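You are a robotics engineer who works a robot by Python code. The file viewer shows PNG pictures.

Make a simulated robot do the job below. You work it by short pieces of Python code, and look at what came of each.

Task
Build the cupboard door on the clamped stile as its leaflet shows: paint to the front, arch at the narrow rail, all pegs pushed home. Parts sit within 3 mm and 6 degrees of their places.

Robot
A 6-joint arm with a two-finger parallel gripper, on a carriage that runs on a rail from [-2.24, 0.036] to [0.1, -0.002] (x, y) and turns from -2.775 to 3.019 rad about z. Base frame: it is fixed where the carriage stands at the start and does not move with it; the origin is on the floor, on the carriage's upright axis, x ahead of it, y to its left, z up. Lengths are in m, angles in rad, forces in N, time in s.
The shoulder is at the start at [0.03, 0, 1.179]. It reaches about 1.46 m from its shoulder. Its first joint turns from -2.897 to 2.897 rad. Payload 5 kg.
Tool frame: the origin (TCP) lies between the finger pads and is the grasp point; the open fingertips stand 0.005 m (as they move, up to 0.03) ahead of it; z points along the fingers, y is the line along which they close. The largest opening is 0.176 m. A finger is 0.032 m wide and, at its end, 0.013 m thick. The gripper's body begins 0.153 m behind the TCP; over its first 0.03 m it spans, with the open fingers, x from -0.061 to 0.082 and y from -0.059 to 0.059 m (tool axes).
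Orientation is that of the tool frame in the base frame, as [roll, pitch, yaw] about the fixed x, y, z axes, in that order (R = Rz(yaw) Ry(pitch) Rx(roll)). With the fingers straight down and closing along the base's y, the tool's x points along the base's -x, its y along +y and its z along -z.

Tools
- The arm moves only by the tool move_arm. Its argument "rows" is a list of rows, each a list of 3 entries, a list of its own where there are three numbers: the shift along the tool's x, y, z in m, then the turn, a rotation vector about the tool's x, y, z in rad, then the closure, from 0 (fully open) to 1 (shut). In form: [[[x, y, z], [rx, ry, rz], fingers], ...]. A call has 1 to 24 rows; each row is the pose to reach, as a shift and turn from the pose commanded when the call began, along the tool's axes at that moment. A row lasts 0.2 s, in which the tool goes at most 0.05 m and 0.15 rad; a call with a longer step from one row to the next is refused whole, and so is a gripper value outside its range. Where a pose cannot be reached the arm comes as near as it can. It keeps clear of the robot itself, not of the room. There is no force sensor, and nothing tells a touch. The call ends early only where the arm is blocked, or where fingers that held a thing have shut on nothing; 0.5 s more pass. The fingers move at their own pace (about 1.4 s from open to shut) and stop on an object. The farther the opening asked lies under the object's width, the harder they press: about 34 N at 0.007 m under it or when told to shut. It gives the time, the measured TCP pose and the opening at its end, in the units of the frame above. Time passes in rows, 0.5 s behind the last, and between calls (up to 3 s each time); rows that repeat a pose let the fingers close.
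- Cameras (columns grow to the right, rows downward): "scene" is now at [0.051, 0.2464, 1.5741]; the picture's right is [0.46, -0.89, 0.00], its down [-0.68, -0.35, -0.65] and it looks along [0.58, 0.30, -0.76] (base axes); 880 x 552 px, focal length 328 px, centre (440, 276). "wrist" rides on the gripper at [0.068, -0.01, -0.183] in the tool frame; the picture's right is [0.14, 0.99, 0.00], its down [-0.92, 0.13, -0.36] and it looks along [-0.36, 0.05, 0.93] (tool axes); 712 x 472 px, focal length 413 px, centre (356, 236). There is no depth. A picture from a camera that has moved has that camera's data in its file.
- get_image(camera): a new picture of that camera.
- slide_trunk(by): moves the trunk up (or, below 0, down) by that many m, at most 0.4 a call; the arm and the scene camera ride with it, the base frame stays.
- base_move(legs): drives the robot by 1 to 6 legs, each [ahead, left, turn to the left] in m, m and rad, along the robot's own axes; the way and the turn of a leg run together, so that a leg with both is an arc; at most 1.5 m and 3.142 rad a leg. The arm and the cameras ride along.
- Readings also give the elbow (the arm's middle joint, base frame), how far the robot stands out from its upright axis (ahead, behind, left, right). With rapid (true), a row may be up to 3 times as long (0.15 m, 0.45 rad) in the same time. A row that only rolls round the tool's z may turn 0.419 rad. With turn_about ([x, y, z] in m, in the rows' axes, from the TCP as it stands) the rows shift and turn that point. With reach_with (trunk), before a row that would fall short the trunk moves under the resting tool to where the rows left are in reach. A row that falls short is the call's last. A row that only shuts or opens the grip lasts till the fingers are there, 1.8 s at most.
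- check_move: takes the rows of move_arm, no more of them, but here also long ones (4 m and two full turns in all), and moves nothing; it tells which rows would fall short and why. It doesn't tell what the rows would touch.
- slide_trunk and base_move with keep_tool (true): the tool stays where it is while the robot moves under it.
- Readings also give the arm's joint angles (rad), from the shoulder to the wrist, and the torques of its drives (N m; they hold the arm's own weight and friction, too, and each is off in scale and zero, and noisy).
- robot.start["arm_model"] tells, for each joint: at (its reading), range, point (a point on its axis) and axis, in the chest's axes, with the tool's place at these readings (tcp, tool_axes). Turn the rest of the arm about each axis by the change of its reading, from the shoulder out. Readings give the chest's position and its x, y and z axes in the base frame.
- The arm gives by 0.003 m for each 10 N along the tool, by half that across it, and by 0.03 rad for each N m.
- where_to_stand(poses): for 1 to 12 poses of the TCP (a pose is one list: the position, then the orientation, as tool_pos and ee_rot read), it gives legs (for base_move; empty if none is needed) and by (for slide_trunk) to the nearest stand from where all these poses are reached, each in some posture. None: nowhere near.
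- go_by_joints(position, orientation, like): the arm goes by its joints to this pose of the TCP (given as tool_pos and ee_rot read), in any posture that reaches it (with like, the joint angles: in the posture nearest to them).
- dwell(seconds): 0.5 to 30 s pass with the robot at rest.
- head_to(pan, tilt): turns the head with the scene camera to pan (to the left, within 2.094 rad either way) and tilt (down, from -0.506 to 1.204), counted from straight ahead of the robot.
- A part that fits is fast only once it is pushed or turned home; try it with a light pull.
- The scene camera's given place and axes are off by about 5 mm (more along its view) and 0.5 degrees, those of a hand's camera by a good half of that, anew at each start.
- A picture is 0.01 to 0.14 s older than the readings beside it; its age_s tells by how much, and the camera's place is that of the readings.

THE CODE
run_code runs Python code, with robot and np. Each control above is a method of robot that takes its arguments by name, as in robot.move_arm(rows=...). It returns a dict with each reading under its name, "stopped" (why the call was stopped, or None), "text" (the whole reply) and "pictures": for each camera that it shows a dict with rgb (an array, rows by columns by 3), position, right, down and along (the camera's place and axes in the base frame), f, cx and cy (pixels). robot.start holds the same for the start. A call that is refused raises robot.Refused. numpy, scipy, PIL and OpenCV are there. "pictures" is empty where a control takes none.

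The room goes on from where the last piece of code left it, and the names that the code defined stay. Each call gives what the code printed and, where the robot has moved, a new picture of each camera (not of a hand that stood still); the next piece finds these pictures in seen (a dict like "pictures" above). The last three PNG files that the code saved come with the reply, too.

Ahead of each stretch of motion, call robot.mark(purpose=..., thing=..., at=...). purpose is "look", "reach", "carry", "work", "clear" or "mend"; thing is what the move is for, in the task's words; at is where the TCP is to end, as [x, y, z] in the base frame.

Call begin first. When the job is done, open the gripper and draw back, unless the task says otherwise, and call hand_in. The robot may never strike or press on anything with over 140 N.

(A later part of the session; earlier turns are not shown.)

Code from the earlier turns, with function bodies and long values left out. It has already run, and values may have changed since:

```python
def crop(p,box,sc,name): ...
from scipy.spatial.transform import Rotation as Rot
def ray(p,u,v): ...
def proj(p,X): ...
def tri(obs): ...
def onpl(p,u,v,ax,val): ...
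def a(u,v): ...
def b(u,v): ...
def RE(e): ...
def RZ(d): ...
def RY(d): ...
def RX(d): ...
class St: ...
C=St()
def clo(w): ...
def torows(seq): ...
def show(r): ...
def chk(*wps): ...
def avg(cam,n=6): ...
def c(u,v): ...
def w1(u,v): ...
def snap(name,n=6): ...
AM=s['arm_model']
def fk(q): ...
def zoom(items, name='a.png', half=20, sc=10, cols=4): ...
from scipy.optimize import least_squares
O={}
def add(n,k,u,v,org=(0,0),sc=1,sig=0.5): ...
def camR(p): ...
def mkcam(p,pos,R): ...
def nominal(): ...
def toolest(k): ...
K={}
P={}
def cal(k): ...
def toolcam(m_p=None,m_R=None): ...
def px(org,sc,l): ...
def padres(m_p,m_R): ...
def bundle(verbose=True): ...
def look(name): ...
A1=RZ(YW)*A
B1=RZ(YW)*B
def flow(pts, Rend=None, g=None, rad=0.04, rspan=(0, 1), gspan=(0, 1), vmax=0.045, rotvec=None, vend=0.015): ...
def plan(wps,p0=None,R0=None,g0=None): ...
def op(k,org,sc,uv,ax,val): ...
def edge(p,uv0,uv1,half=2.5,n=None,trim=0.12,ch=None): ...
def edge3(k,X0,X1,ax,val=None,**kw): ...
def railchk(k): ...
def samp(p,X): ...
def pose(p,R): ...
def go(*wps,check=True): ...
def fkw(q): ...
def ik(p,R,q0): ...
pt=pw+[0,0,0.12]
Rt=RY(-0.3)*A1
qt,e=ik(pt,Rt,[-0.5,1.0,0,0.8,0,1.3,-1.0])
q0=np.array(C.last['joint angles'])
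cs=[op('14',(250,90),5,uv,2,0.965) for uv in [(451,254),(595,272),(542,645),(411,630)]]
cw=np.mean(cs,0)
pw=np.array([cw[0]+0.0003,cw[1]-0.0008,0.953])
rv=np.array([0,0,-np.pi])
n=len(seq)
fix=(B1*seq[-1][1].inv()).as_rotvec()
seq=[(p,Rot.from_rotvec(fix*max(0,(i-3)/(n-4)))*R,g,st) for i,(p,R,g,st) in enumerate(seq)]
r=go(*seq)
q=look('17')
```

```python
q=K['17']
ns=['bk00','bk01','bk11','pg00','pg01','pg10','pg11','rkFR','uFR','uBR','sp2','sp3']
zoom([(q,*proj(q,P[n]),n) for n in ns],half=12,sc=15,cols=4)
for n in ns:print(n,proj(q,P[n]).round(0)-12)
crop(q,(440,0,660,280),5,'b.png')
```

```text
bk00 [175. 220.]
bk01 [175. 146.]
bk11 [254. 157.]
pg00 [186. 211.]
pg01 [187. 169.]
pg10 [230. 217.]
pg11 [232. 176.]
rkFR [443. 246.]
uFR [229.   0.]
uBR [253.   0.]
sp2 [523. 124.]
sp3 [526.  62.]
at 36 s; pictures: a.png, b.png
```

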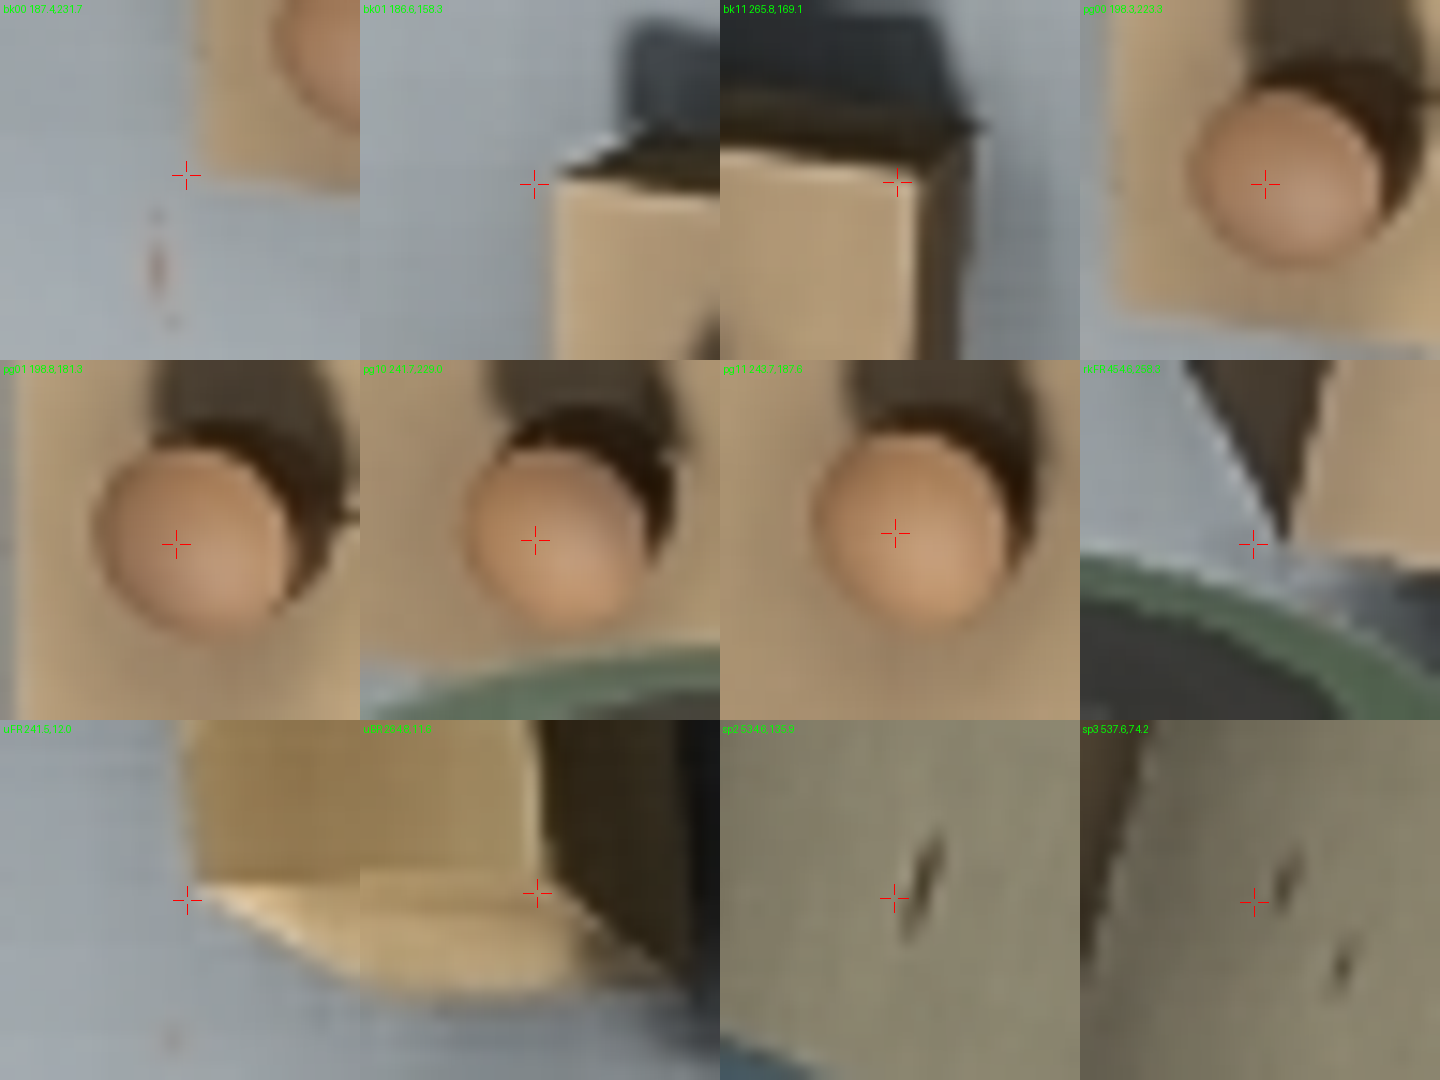

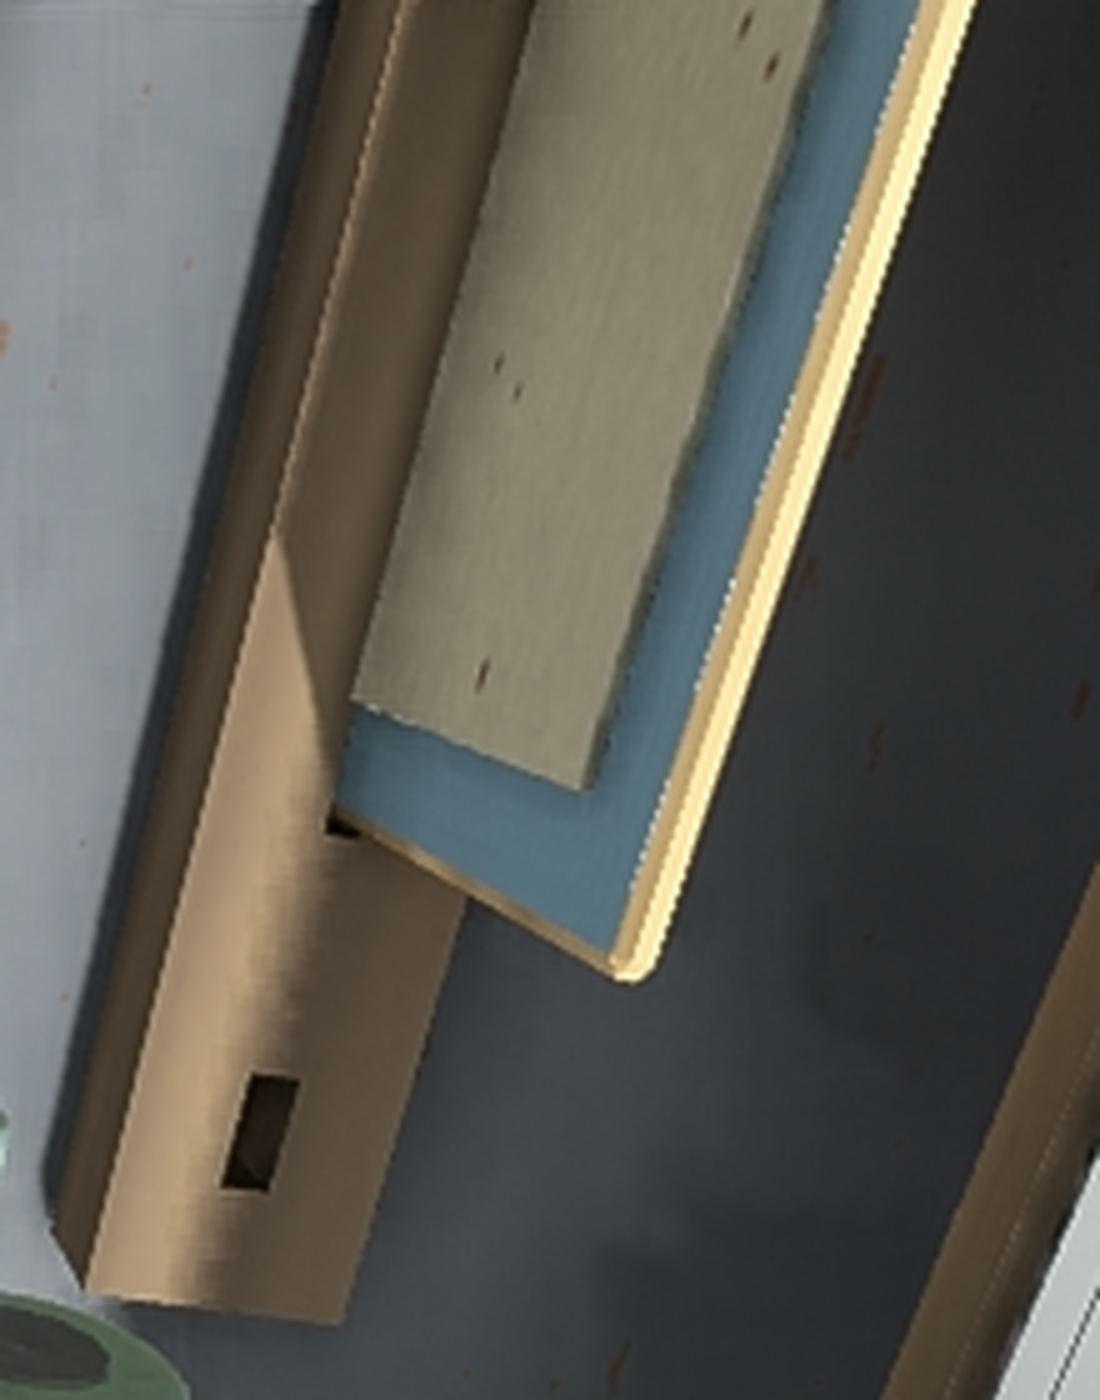

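```python
def addz(k,ns,uvs,half=12,sc=15,cols=4):
    org={n:proj(K[k],P[n]).round(0)-half for n in ns};w=2*half*sc
    for i,(n,uv) in enumerate(zip(ns,uvs)):
        if uv is not None:add(n,k,uv[0]-(i%cols)*w,uv[1]-(i//cols)*w,org[n],sc)
addz('17',ns,[(204,176),(556,180),(920,177),(1285,178),(192,544),(555,540),(911,532),(1287,543),(195,886),(545,884),(925,885),(1287,881)])
for n,uv in dict(sp4=(517,392),sp5=(745,24),sp6=(772,67),pFR=(611,952),fc=(581,790)).items():add(n,'17',*uv,(440,0),5)
add('pFR','1',1395,240,(590,130),-4);add('fc','1',1303,297,(590,130),-4);add('fc','0',19,1146,(290,240),5)
add('clR','17',173,270,(270,60),5);add('clR','0',1123,691,(90,170),5);add('t13','17',48,197,(270,60),5);add('t13','0',1174,510,(90,170),5);add('t13','3',641,891,(480,130),4)
add('jwR','17',257,237,(270,60),5);add('jwR','0',1147,786,(90,170),5)
bundle(('s','m','pF','pg','t1','cl','jw','u','fc'))
q=K['17'];print(q['tp'])
def wchk(k):
    z=K[k]['tp'][2]
    b_=[op(k,(270,60),5,uv,2,z-0.1178) for uv in [(350,389),(486,408)]];t_=[op(k,(270,60),5,uv,2,z+0.0122) for uv in [(325,591),(554,619),(466,1185),(259,1160)]]
    print('bot',np.mean(b_,0),'top',np.mean(t_[:2],0),'far',np.mean(t_[2:],0))
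    print('stile',[np.mean(edge3(k,[0.8625+dx,0.285,.896],[0.8628+dx,0.298,.896],2),0) for dx in(-.01,.01)])
wchk('17')
for uv in [(423,0),(556,0),(381,385),(497,415)]:print(op('17',(270,60),5,uv,2,0.896))
K['s17']=cal('s17')
print('rail R',np.median(edge3('s17',[0.851,0.226,0.935],[0.851,0.226,1.03],0,ch=(-1,0,1),half=1.5),0),'stile R',np.median(edge3('s17',[0.852,0.226,0.852],[0.852,0.226,.896],0,ch=(-1,0,1),half=1.5),0))
zoom([(q,354,144,'17')],half=18,sc=20)
```

```text
mount [-1.9  2.9 -2.2 10.   2.2  4.2] sd [0.3 0.3 1.  1.2 1.1 1. ] [ 0.067  -0.0061 -0.1847] scene [ 8.3  3.  -3.2 -2.5 -3.9  2.1] cost 291.8356977859818
 view 0 [ 0.3 -0.  -0.1 -0.6  0.1  0.2]
 view 1 [-0.2  0.7  0.4  0.7 -0.3 -0.1]
 view 17 [-1.  -0.   0.2 -0.1 -0.   0.2]
 view 2 [-0.1 -0.2  0.2  0.2  0.8  0.1]
 view 3 [ 0.4  0.  -0.5 -0.  -0.5  0.5]
 view 5 [ 0.3 -0.4 -0.2  0.1 -0.  -0.7]
pg00 [0.7133 0.1658 0.8364] [0.6 0.5 1.3] e 0.4
pg01 [0.7138 0.2097 0.836 ] [0.6 0.5 1.4] e 0.7
pg10 [0.7576 0.1649 0.8363] [0.5 0.4 1.2] e 0.1
pg11 [0.7582 0.2089 0.8359] [0.5 0.4 1.3] e 0.4
t1 [0.9015 0.1406 0.8004] [0.6 0.5 1.5] e 0.8
t10 [0.8349 0.1146 0.8007] [0.6 0.6 1.5] e 0.1
sFR [0.8523 0.2257 0.8964] [0.5 0.4 1.2] e 1.2
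sBR [0.872  0.2257 0.8959] [0.5 0.4 1.2] e 0.5
sFRb [0.852  0.226  0.8517] [0.5 0.4 1.3] e 0.6
mFR [0.8578 0.2337 0.8957] [0.5 0.4 1.2] e 0.3
mBR [0.866  0.2337 0.8959] [0.5 0.4 1.2] e 0.3
sFL [0.857  0.5256 0.8949] [0.6 0.8 1.4] e 0.2
sBL [0.8763 0.5252 0.895 ] [0.7 0.9 1.5] e 0.6
sp1 [1.0092 0.4316 0.8981] [1.1 0.5 1.9] e 0.2
sp2 [1.0073 0.298  0.8922] [1.2 0.5 2.1] e 0.4
sp3 [1.0086 0.3463 0.8627] [1.2 0.5 2.3] e 0.6
sp4 [1.0081 0.3418 0.8742] [1.2 0.4 2.2] e 0.4
sp5 [1.0153 0.4007 0.8967] [2.8 2.2 4. ] e 11.5
sp6 [1.0185 0.388  0.9054] [1.7 0.6 3. ] e 1.9
uFR [0.7539 0.3635 0.8455] [0.5 0.4 1.3] e 0.8
uBR [0.7734 0.3662 0.8453] [0.5 0.4 1.3] e 0.7
jw [0.8312 0.4557 0.869 ] [0.5 0.5 1.7] e 0.6
cl [0.8153 0.4655 0.8509] [0.5 0.5 1.8] e 0.0
pFL [1.0106 0.4798 0.9555] [1.5 0.7 2.4] e 0.0
pFR [1.0068 0.2678 0.9571] [1.7 0.7 2.6] e 0.4
fc [1.0066 0.2868 0.9364] [1.2 0.5 2. ] e 0.6
clR [0.813  0.2873 0.85  ] [0.5 0.5 1.8] e 0.4
t13 [0.7793 0.2975 0.8737] [0.9 0.5 1.5] e 23.8
jwR [0.8289 0.2964 0.8697] [0.5 0.5 1.7] e 0.1
[0.8606 0.254  1.0524]
bot [0.8588 0.2814 0.9346] top [0.8614 0.2813 1.0646] far [0.8611 0.2264 1.0646]
stile [array([0.852 , 0.2915, 0.896 ]), array([0.8726, 0.2915, 0.896 ])]
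[0.8526 0.3357 0.896 ]
[0.8727 0.3382 0.896 ]
[0.8529 0.2778 0.896 ]
[0.8722 0.2754 0.896 ]
rail R [0.851  0.2258 0.9844] stile R [0.852  0.2255 0.8744]
at 36 s; pictures: a.png
```

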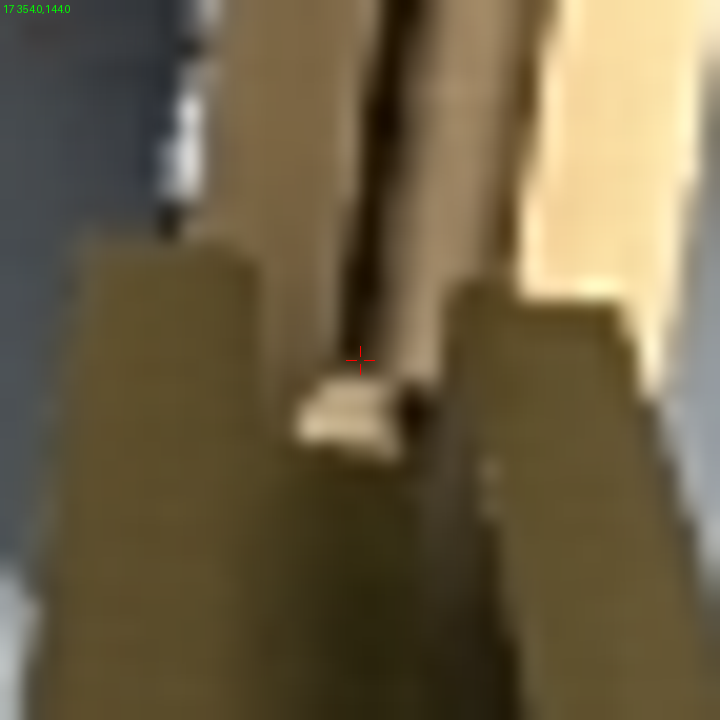

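```python
del O['sp5']['17'],O['sp6']['17'],O['t13']['3']
add('sp6','17',745,24,(440,0),5)
bundle(('t13','sp6'))
Bw=RY(-1.1)*RZ(-0.2)*B1
r=go(([0.8630,0.2540,1.044],Bw,None,0.005))
q=look('18');wchk('18')
ns=['clR','jwR','bk11']
zoom([(q,354,144,'18')]+[(q,*proj(q,P[n]),n) for n in ns],half=12,sc=15)
```

```text
mount [-1.7  3.1 -2.4  9.   1.5  4.1] sd [0.3 0.3 1.  1.1 1.  1. ] [ 0.0672 -0.006  -0.1849] scene [ 7.7  2.2 -3.4 -0.9 -4.4  1.8] cost 41.41368105892979
 view 0 [ 0.2  0.1  0.  -0.3 -0.3  0.6]
 view 1 [-0.3  0.8  0.6  0.7 -0.2  0. ]
 view 17 [-0.5 -0.2 -0.4 -0.1  0.5 -1. ]
 view 2 [-0.2 -0.2  0.3  0.2  0.8  0.3]
 view 3 [ 0.4  0.1 -0.2 -0.1 -0.3  0.5]
 view 5 [ 0.3 -0.6 -0.2 -0.1 -0.1 -0.2]
sFR [0.8525 0.2258 0.8972] [0.5 0.4 1.2] e 1.3
sp6 [1.0075 0.3883 0.9182] [1.1 0.5 1.9] e 0.4
t13 [0.7819 0.294  0.8015] [0.5 0.5 1.9] e 0.1
t 36.3 pos [0.863, 0.2541, 1.0438] err mm [ 0.   0.1 -0.2] roterr deg [-0.02  0.26 -0.03] w 0.0199 stopped None
  q [-0.332, 0.635, 0.0, 1.716, -0.009, 0.777, 1.927] tau [-5.5, -60.77, 1.76, -17.8, 0.58, 0.19, -0.04]
est [0.8628 0.2532 1.0439] err [-0.2 -0.8 -0.1] rot [ 0.    0.21 -0.02]
bot [0.8634 0.2802 0.9261] top [0.8637 0.2805 1.0561] far [0.8629 0.2254 1.0561]
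stile [array([0.8523, 0.2915, 0.896 ]), array([0.8729, 0.2915, 0.896 ])]
at 36 s; pictures: scene, wrist, a.png
```

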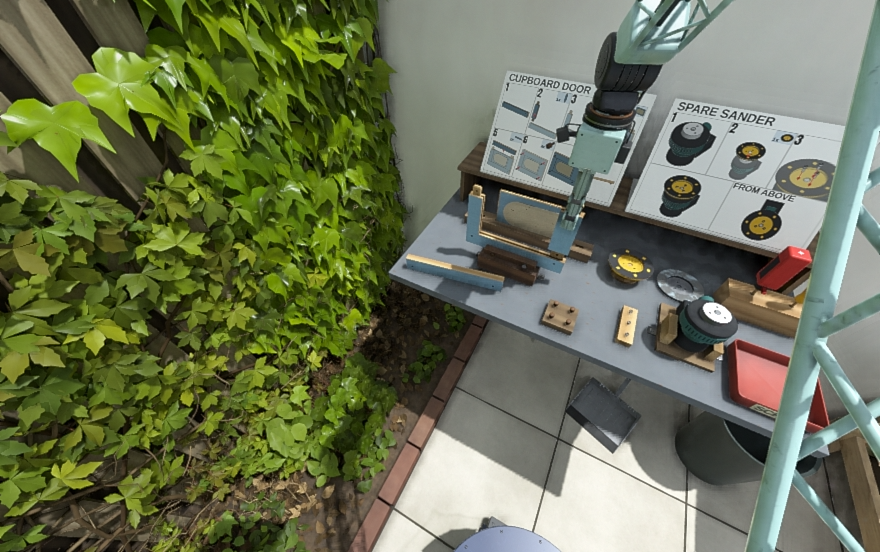

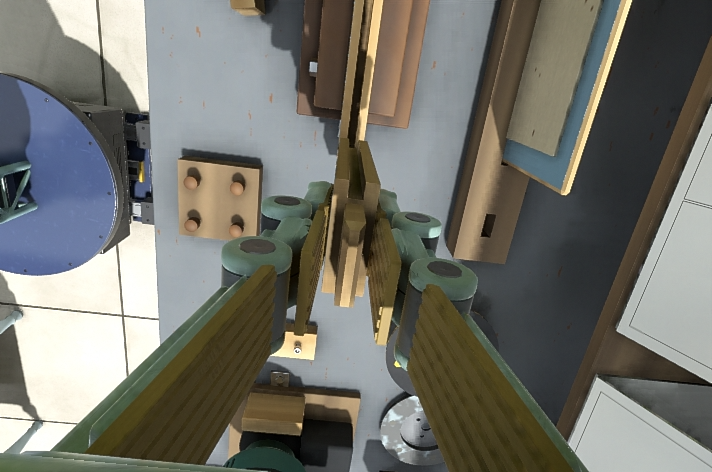

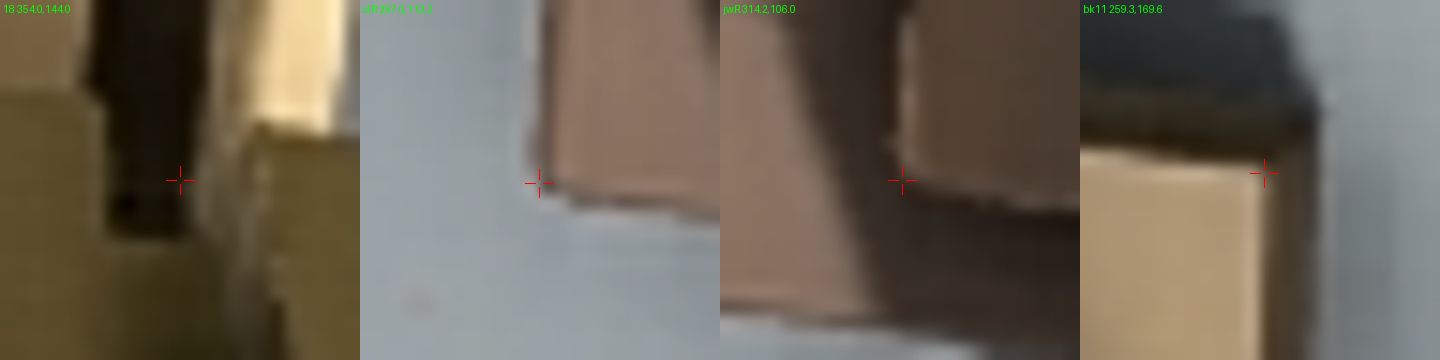

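```python
robot.mark(purpose='work',thing='wide rail',at=[0.8625,0.2543,1.014])
r=go(([0.8624,0.2543,1.042],Bw,None,0.004),([0.8624,0.2543,1.033],Bw,None,0.004))
if r['tool_pos'][2]<1.0355:
    r=go(([0.8622,0.2546,1.016],Bw,None,0.006),([0.8622,0.2546,1.004],Bw,None,0.004))
q=look('19');wchk('19')
crop(q,(270,60,430,330),4,'a.png')
crop(K['s19'],(460,160,600,300),8,'b.png')
```

```text
t 37.5 pos [0.8634, 0.255, 1.0332] err mm [1.  0.7 0.2] roterr deg [-0.02  0.26 -0.03] w 0.0199 stopped None
  q [-0.332, 0.644, 0.0, 1.726, -0.009, 0.757, 1.927] tau [-6.09, -61.88, 2.38, -20.8, 0.46, -0.57, 0.11]
t 38.8 pos [0.8623, 0.2543, 1.014] err mm [ 0.1 -0.3 10. ] roterr deg [0.28 0.6  0.02] w 0.0199 stopped None
  q [-0.328, 0.667, 0.0, 1.73, 0.003, 0.733, 1.915] tau [-9.73, -45.35, 2.89, -11.13, 1.02, -1.74, -0.03]
est [0.8617 0.2537 1.0138] err [-0.5 -0.9  9.8] rot [0.31 0.55 0.01]
bot [0.8616 0.2813 0.896 ] top [0.8627 0.2809 1.026 ] far [0.8618 0.2259 1.026 ]
stile [array([0.8512, 0.2915, 0.896 ]), array([0.8719, 0.2916, 0.896 ])]
at 39 s; pictures: scene, wrist, a.png, b.png
```

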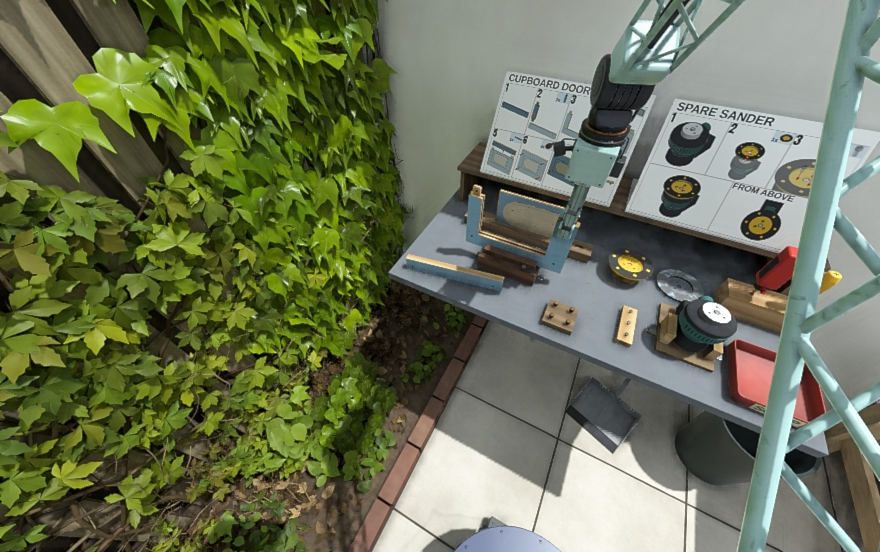

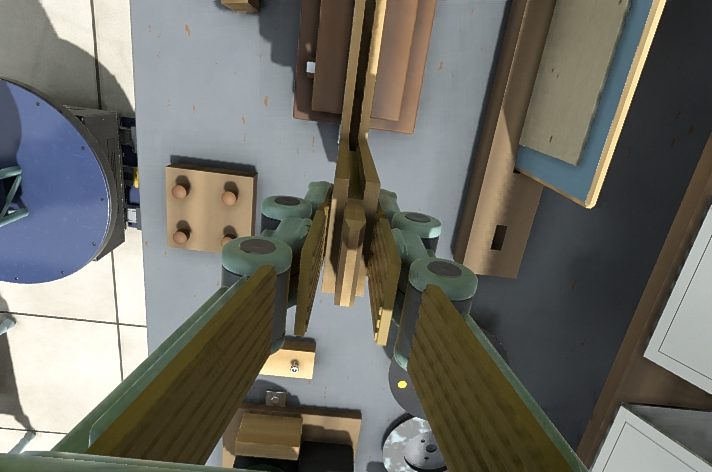

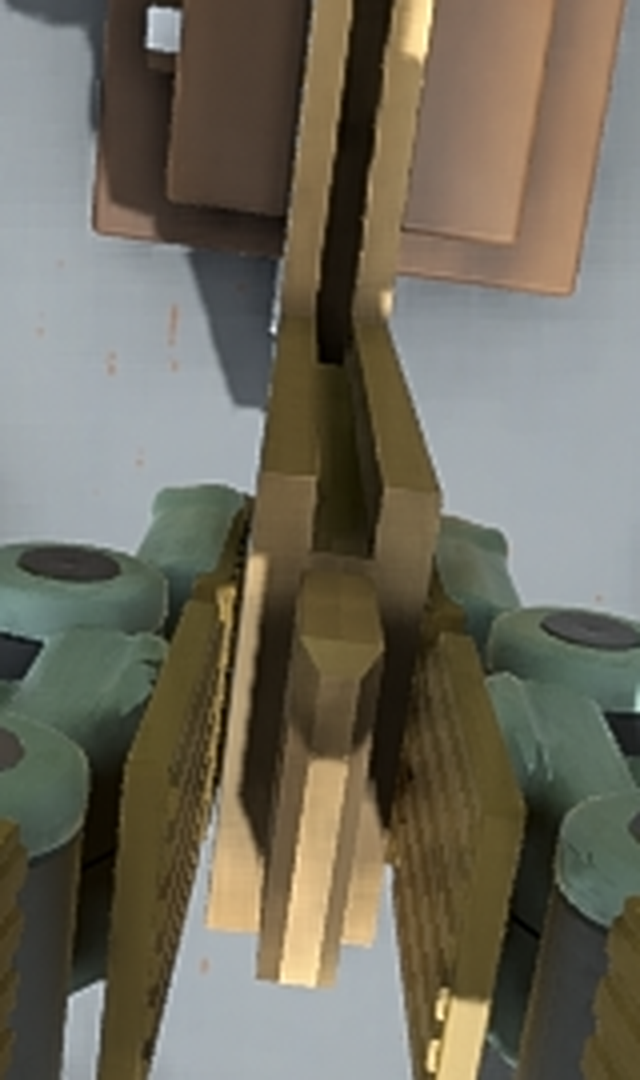

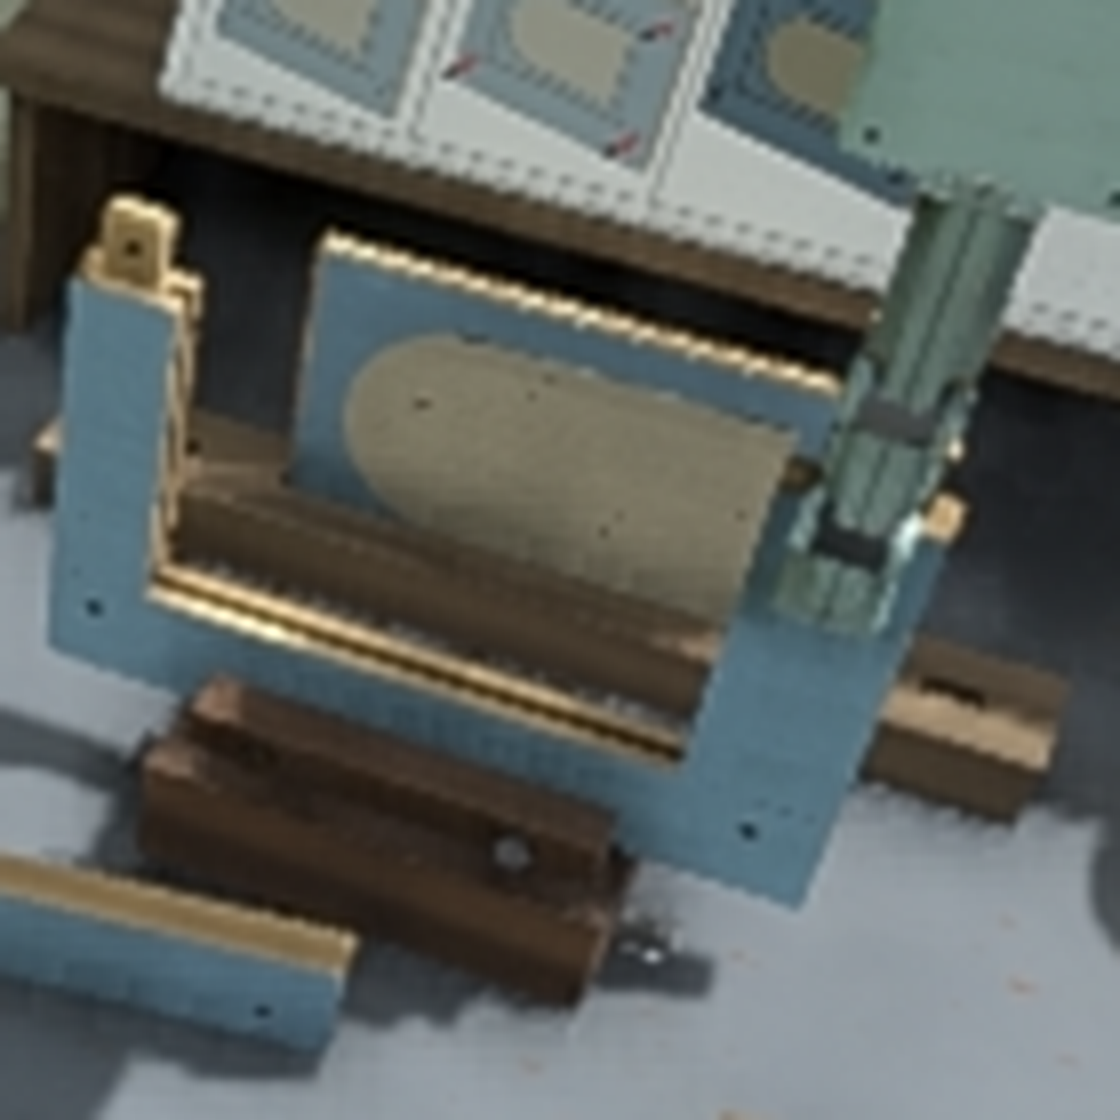

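```python
robot.mark(purpose='clear',thing='wide rail',at=[0.862,0.2546,1.11])
r=go(([0.8618,0.2546,1.0128],Bw,None,0.01))
r=go((None,None,clo(0.055)))
pp=np.array([1.0115,0.374,0.971])
robot.mark(purpose='reach',thing='panel',at=pp.tolist())
seq=flow([[0.8618,0.2546,1.135],[pp[0],pp[1],1.11],[pp[0],pp[1],1.04]],rotvec=[0,0,np.pi],rspan=(0.24,0.97),rad=0.04,g=clo(0.045),gspan=(0.3,1))
n=len(seq);fix=(A1*seq[-1][1].inv()).as_rotvec()
seq=[(p,Rot.from_rotvec(fix*max(0,(i-3)/(n-4)))*R,g,st) for i,(p,R,g,st) in enumerate(seq)]
print(n)
r=go(*seq[:8]);look('20')
r=go(*seq[8:]);q=look('21')
crop(K['20'],(0,0,712,472),2,'a.png')
crop(q,(270,0,712,472),3.5,'b.png')
crop(K['s21'],(460,160,600,300),8,'c.png')
```

```text
t 39.3 pos [0.8624, 0.255, 1.0152] err mm [0.6 0.4 2.4] roterr deg [-0.14  0.04 -0.03] w 0.0199 stopped None
  q [-0.333, 0.663, 0.0, 1.737, -0.012, 0.726, 1.932] tau [-6.64, -58.36, 1.58, -17.24, 0.98, -0.52, -0.03]
t 40.1 pos [0.8626, 0.2539, 1.0132] err mm [ 0.8 -0.7  0.4] roterr deg [-0.08  0.09  0.02] w 0.0547 stopped None
  q [-0.333, 0.663, 0.0, 1.737, -0.012, 0.724, 1.932] tau [-5.82, -62.16, 2.06, -16.8, 0.51, -0.1, -0.01]
26
t 42.2 pos [0.8938, 0.2792, 1.1302] err mm [-1.  -1.7  0.7] roterr deg [-0.48  0.28  0.05] w 0.0547 stopped None
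  q [-0.347, 0.609, 0.0, 1.546, 0.002, 0.97, 1.183] tau [-7.17, -58.93, 2.54, -20.18, 0.52, 0.08, -0.06]
est [0.8936 0.2796 1.1301] err [-1.2 -1.3  0.6] rot [-0.39  0.25  0.1 ]
t 46.2 pos [1.0112, 0.3732, 1.0388] err mm [-0.3 -0.8 -1.2] roterr deg [ 0.12  0.32 -0.09] w 0.0459 stopped None
  q [-0.394, 0.899, 0.0, 1.148, 0.003, 1.1, -1.162] tau [-6.35, -75.04, 2.59, -21.38, 0.82, 0.13, 0.13]
est [1.0112 0.3734 1.0396] err [-0.3 -0.6 -0.4] rot [ 0.05  0.32 -0.01]
at 46 s; pictures: scene, wrist, a.png, b.png, c.png
```

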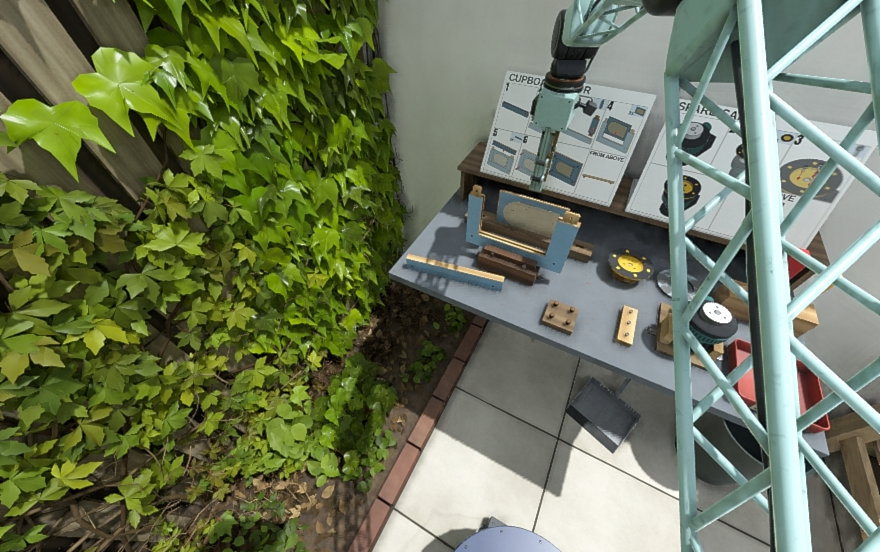

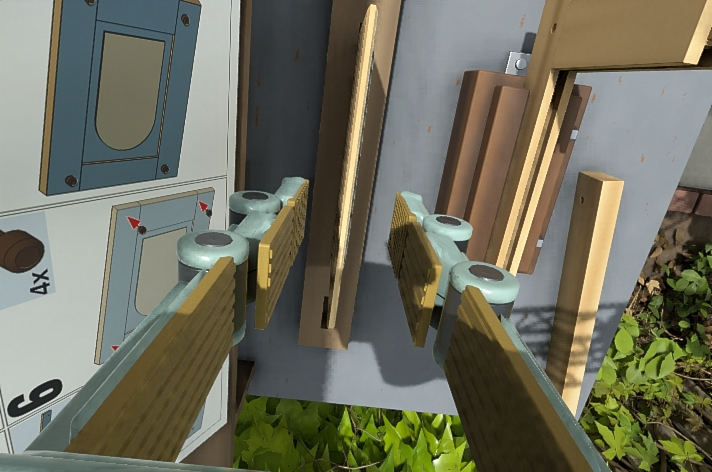

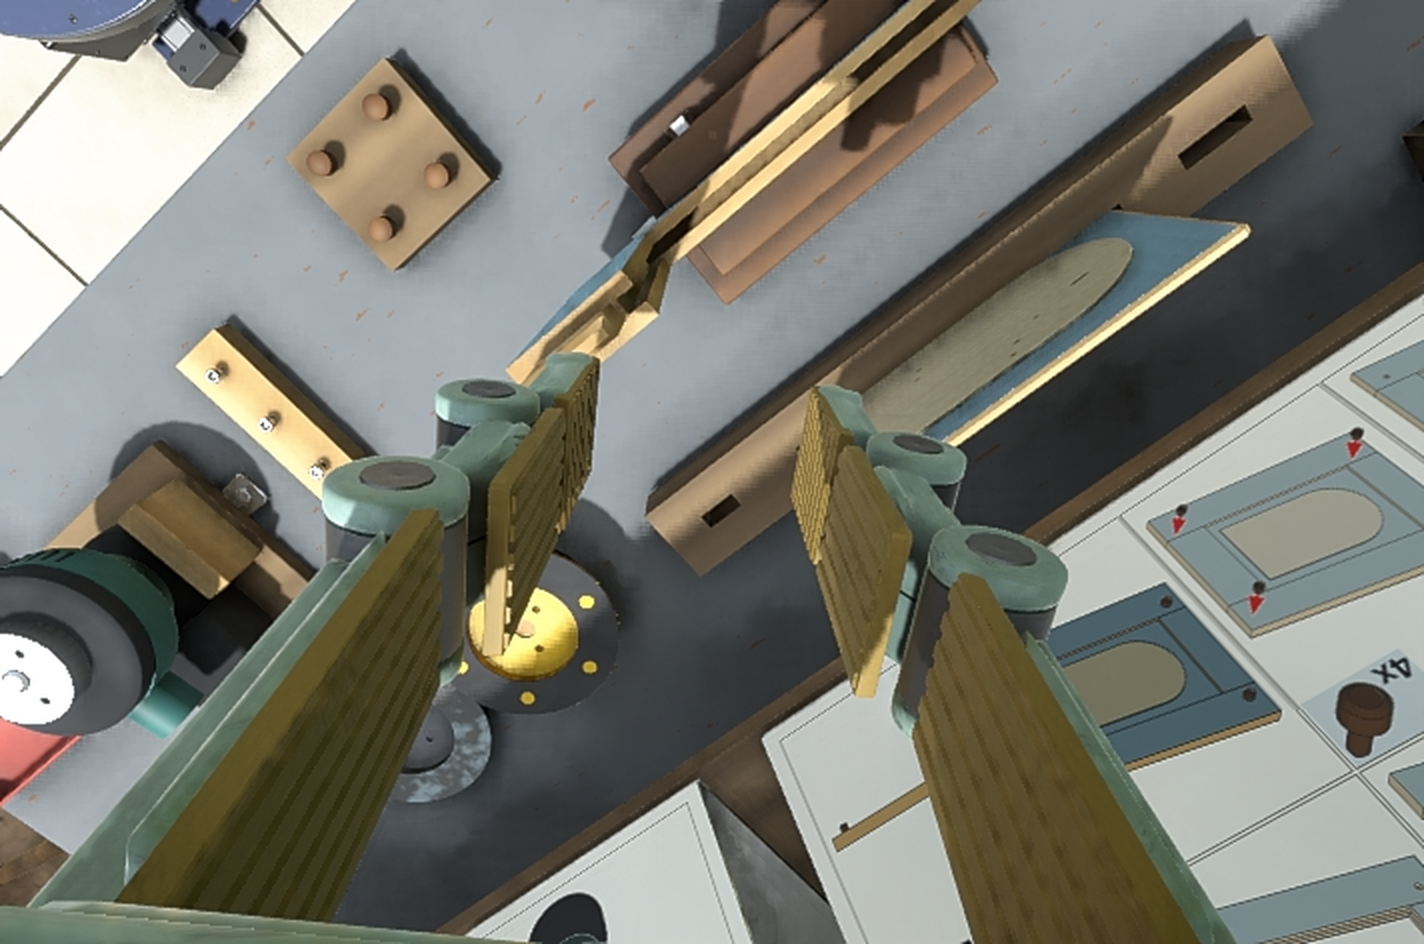

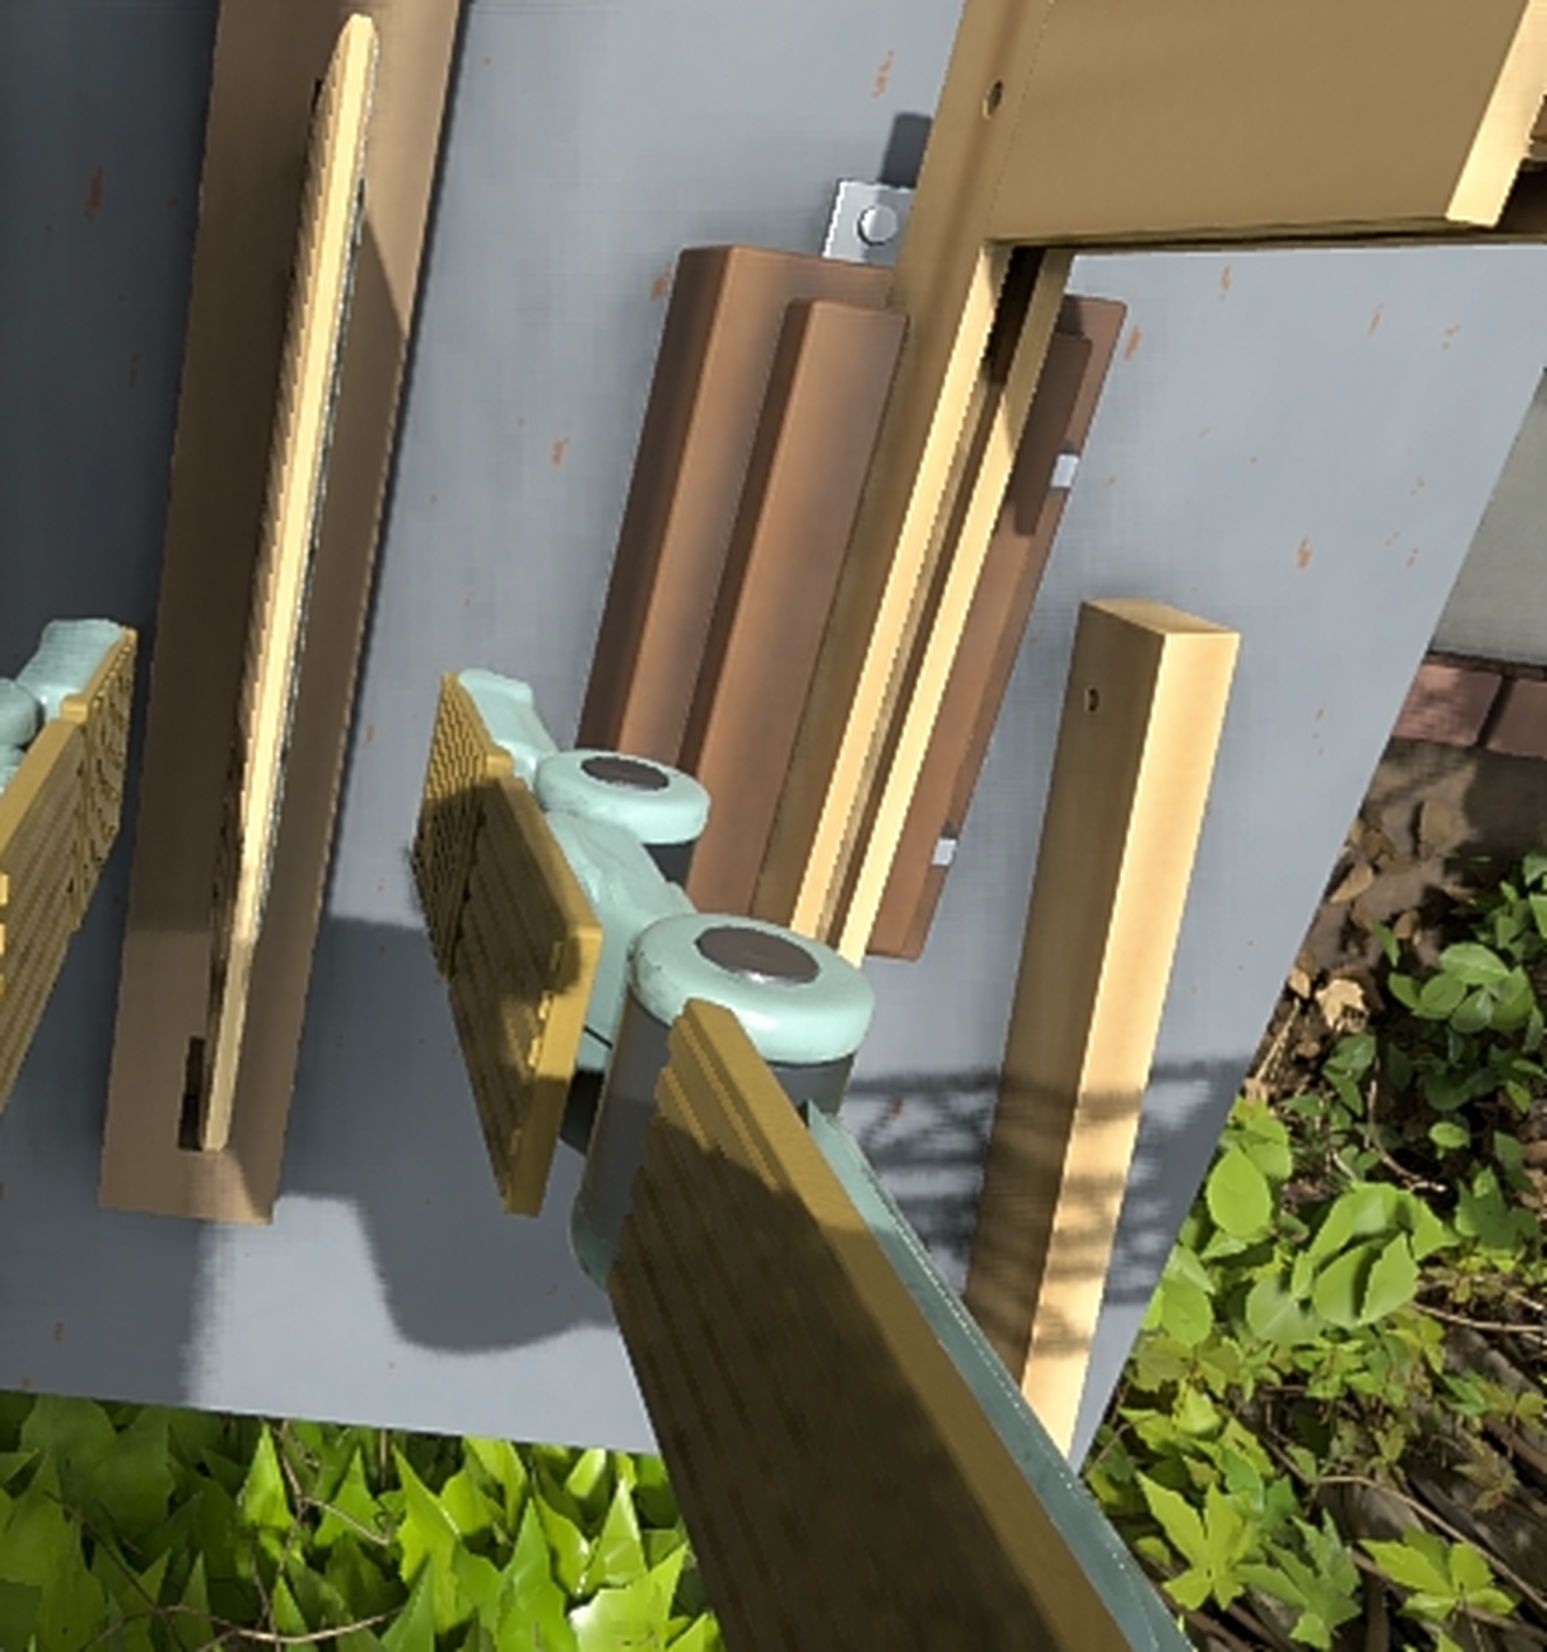

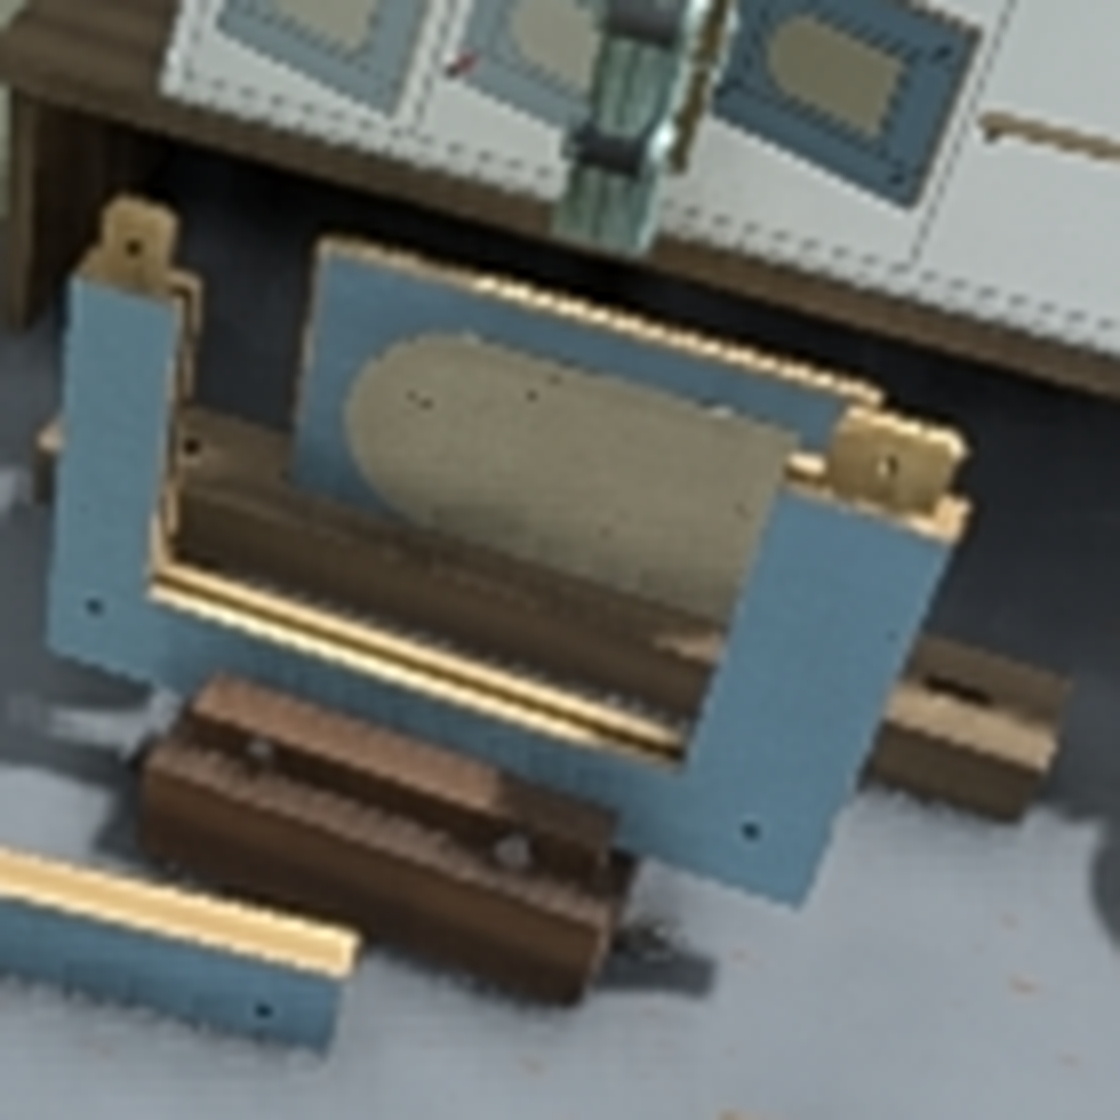

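```python
for n,uv in dict(bk00=(287,158),bk01=(387,57),bk11=(493,179),bk10=(394,269),pg00=(319,162),pg01=(375,106),pg10=(381,229),pg11=(437,175),clR=(608,160),rkFR=(647,518),rkFL=(1267,35),rkBL=(1311,124),rkBR=(700,575),yd2=(586.5,602),yd3=(590,667),sp1=(1079,279),clBR=(729,304),clBL=(998,80),jwBR=(728,274),t13=(589,103),pFL=(1236,224)).items():add(n,'20',*uv,sc=2)
add('yd3','0',316,1244,(90,170),5);add('rkBR','17',340,1327,(440,0),5);add('rkBR','3',360,130,(250,90),5);add('rkBR','2',104,124,(320,100),9)
add('clBR','17',717,350,(270,60),5);add('jwBR','17',650,291,(270,60),5);add('clBL','5',89,414,(280,0),4)
for n,uv in dict(rkFL=(272,1224),rkBL=(98,1207),clBR=(728,247),jwBR=(812,300),clR=(1127,303),jwR=(1092,340),cl=(919,961),uFR=(1241,633),uBR=(1166,631),t13=(1132,343)).items():add(n,'21',*uv,(270,0),3.5)
bundle(('pF','rk','u','s'))
q=K['21']
print(op('21',(270,0),3.5,(361,14),2,0.959),op('21',(270,0),3.5,(214,1151),2,0.9595))
crop(q,(340,0,400,60),12,'a.png');crop(q,(305,270,365,340),12,'b.png')
zoom([(K['20'],620,115,'20'),(K['17'],566,193,'17'),(K['5'],131,119,'5'),(K['1'],468,80,'1'),(K['1'],241,73,'1'),(K['15'],368,95,'15')],'c.png',half=12,sc=15,cols=3)
```

```text
mount [-1.6  3.1 -2.4  9.1  1.7  4.1] sd [0.2 0.2 0.9 0.9 0.9 1. ] [ 0.0671 -0.0061 -0.1849] scene [ 7.5  2.4 -3.4 -0.9 -4.2  1.7] cost 68.60328967178663
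 view 0 [ 0.1  0.2  0.1 -0.4 -0.6  0.4]
 view 1 [-0.2  0.8  0.5  0.7 -0.2  0. ]
 view 17 [-0.6 -0.1 -0.5 -0.1  0.7 -0.8]
 view 2 [-0.2 -0.1  0.2  0.3  0.7 -0.1]
 view 20 [ 0.3 -0.   0.6  0.5 -0.2  0.8]
 view 21 [-0.2 -0.4 -0.3 -0.5  0.   0.2]
 view 3 [ 0.4  0.2 -0.3  0.1 -0.4  0.2]
 view 5 [ 0.2 -0.5 -0.3 -0.  -0.1 -0.3]
sFR [0.8525 0.2258 0.8971] [0.5 0.4 1.2] e 1.3
sBR [0.8722 0.2258 0.8967] [0.4 0.4 1.2] e 0.4
sFRb [0.8521 0.2262 0.8526] [0.5 0.4 1.2] e 0.6
sFL [0.8571 0.5258 0.8957] [0.6 0.8 1.3] e 0.2
sBL [0.8764 0.5254 0.8957] [0.7 0.9 1.4] e 0.7
rkFR [0.9833 0.1592 0.8354] [0.4 0.4 1.3] e 1.2
sp1 [1.0087 0.4316 0.8993] [0.8 0.4 1.6] e 0.3
sp2 [1.0066 0.298  0.8937] [1.1 0.4 1.9] e 0.2
sp3 [1.008  0.3461 0.8642] [1.1 0.4 2.1] e 0.2
sp4 [1.0075 0.3416 0.8756] [1.1 0.4 2. ] e 0.2
sp5 [1.0073 0.4038 0.9073] [2.5 0.6 3.1] e 0.2
sp6 [1.0072 0.3884 0.9183] [1.  0.4 1.8] e 0.4
uFR [0.7542 0.3635 0.8464] [0.4 0.4 1.2] e 0.5
uBR [0.7737 0.3661 0.8461] [0.4 0.4 1.2] e 0.7
rkFL [0.9896 0.5887 0.8355] [0.6 0.8 1.6] e 0.3
pFL [1.01   0.4797 0.9562] [1.  0.6 1.8] e 0.6
pFR [1.0067 0.2678 0.9574] [1.6 0.7 2.5] e 0.2
rkBL [1.0451 0.5876 0.8359] [0.9 1.6 2.6] e 0.5
rkBR [1.0388 0.1586 0.8361] [0.5 0.4 1.5] e 0.9
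jwBR [0.8968 0.2963 0.8708] [0.4 0.4 1.7] e 1.5
[1.0102 0.2647 0.959 ] [1.0127 0.4812 0.9595]
at 46 s; pictures: a.png, b.png, c.png
```

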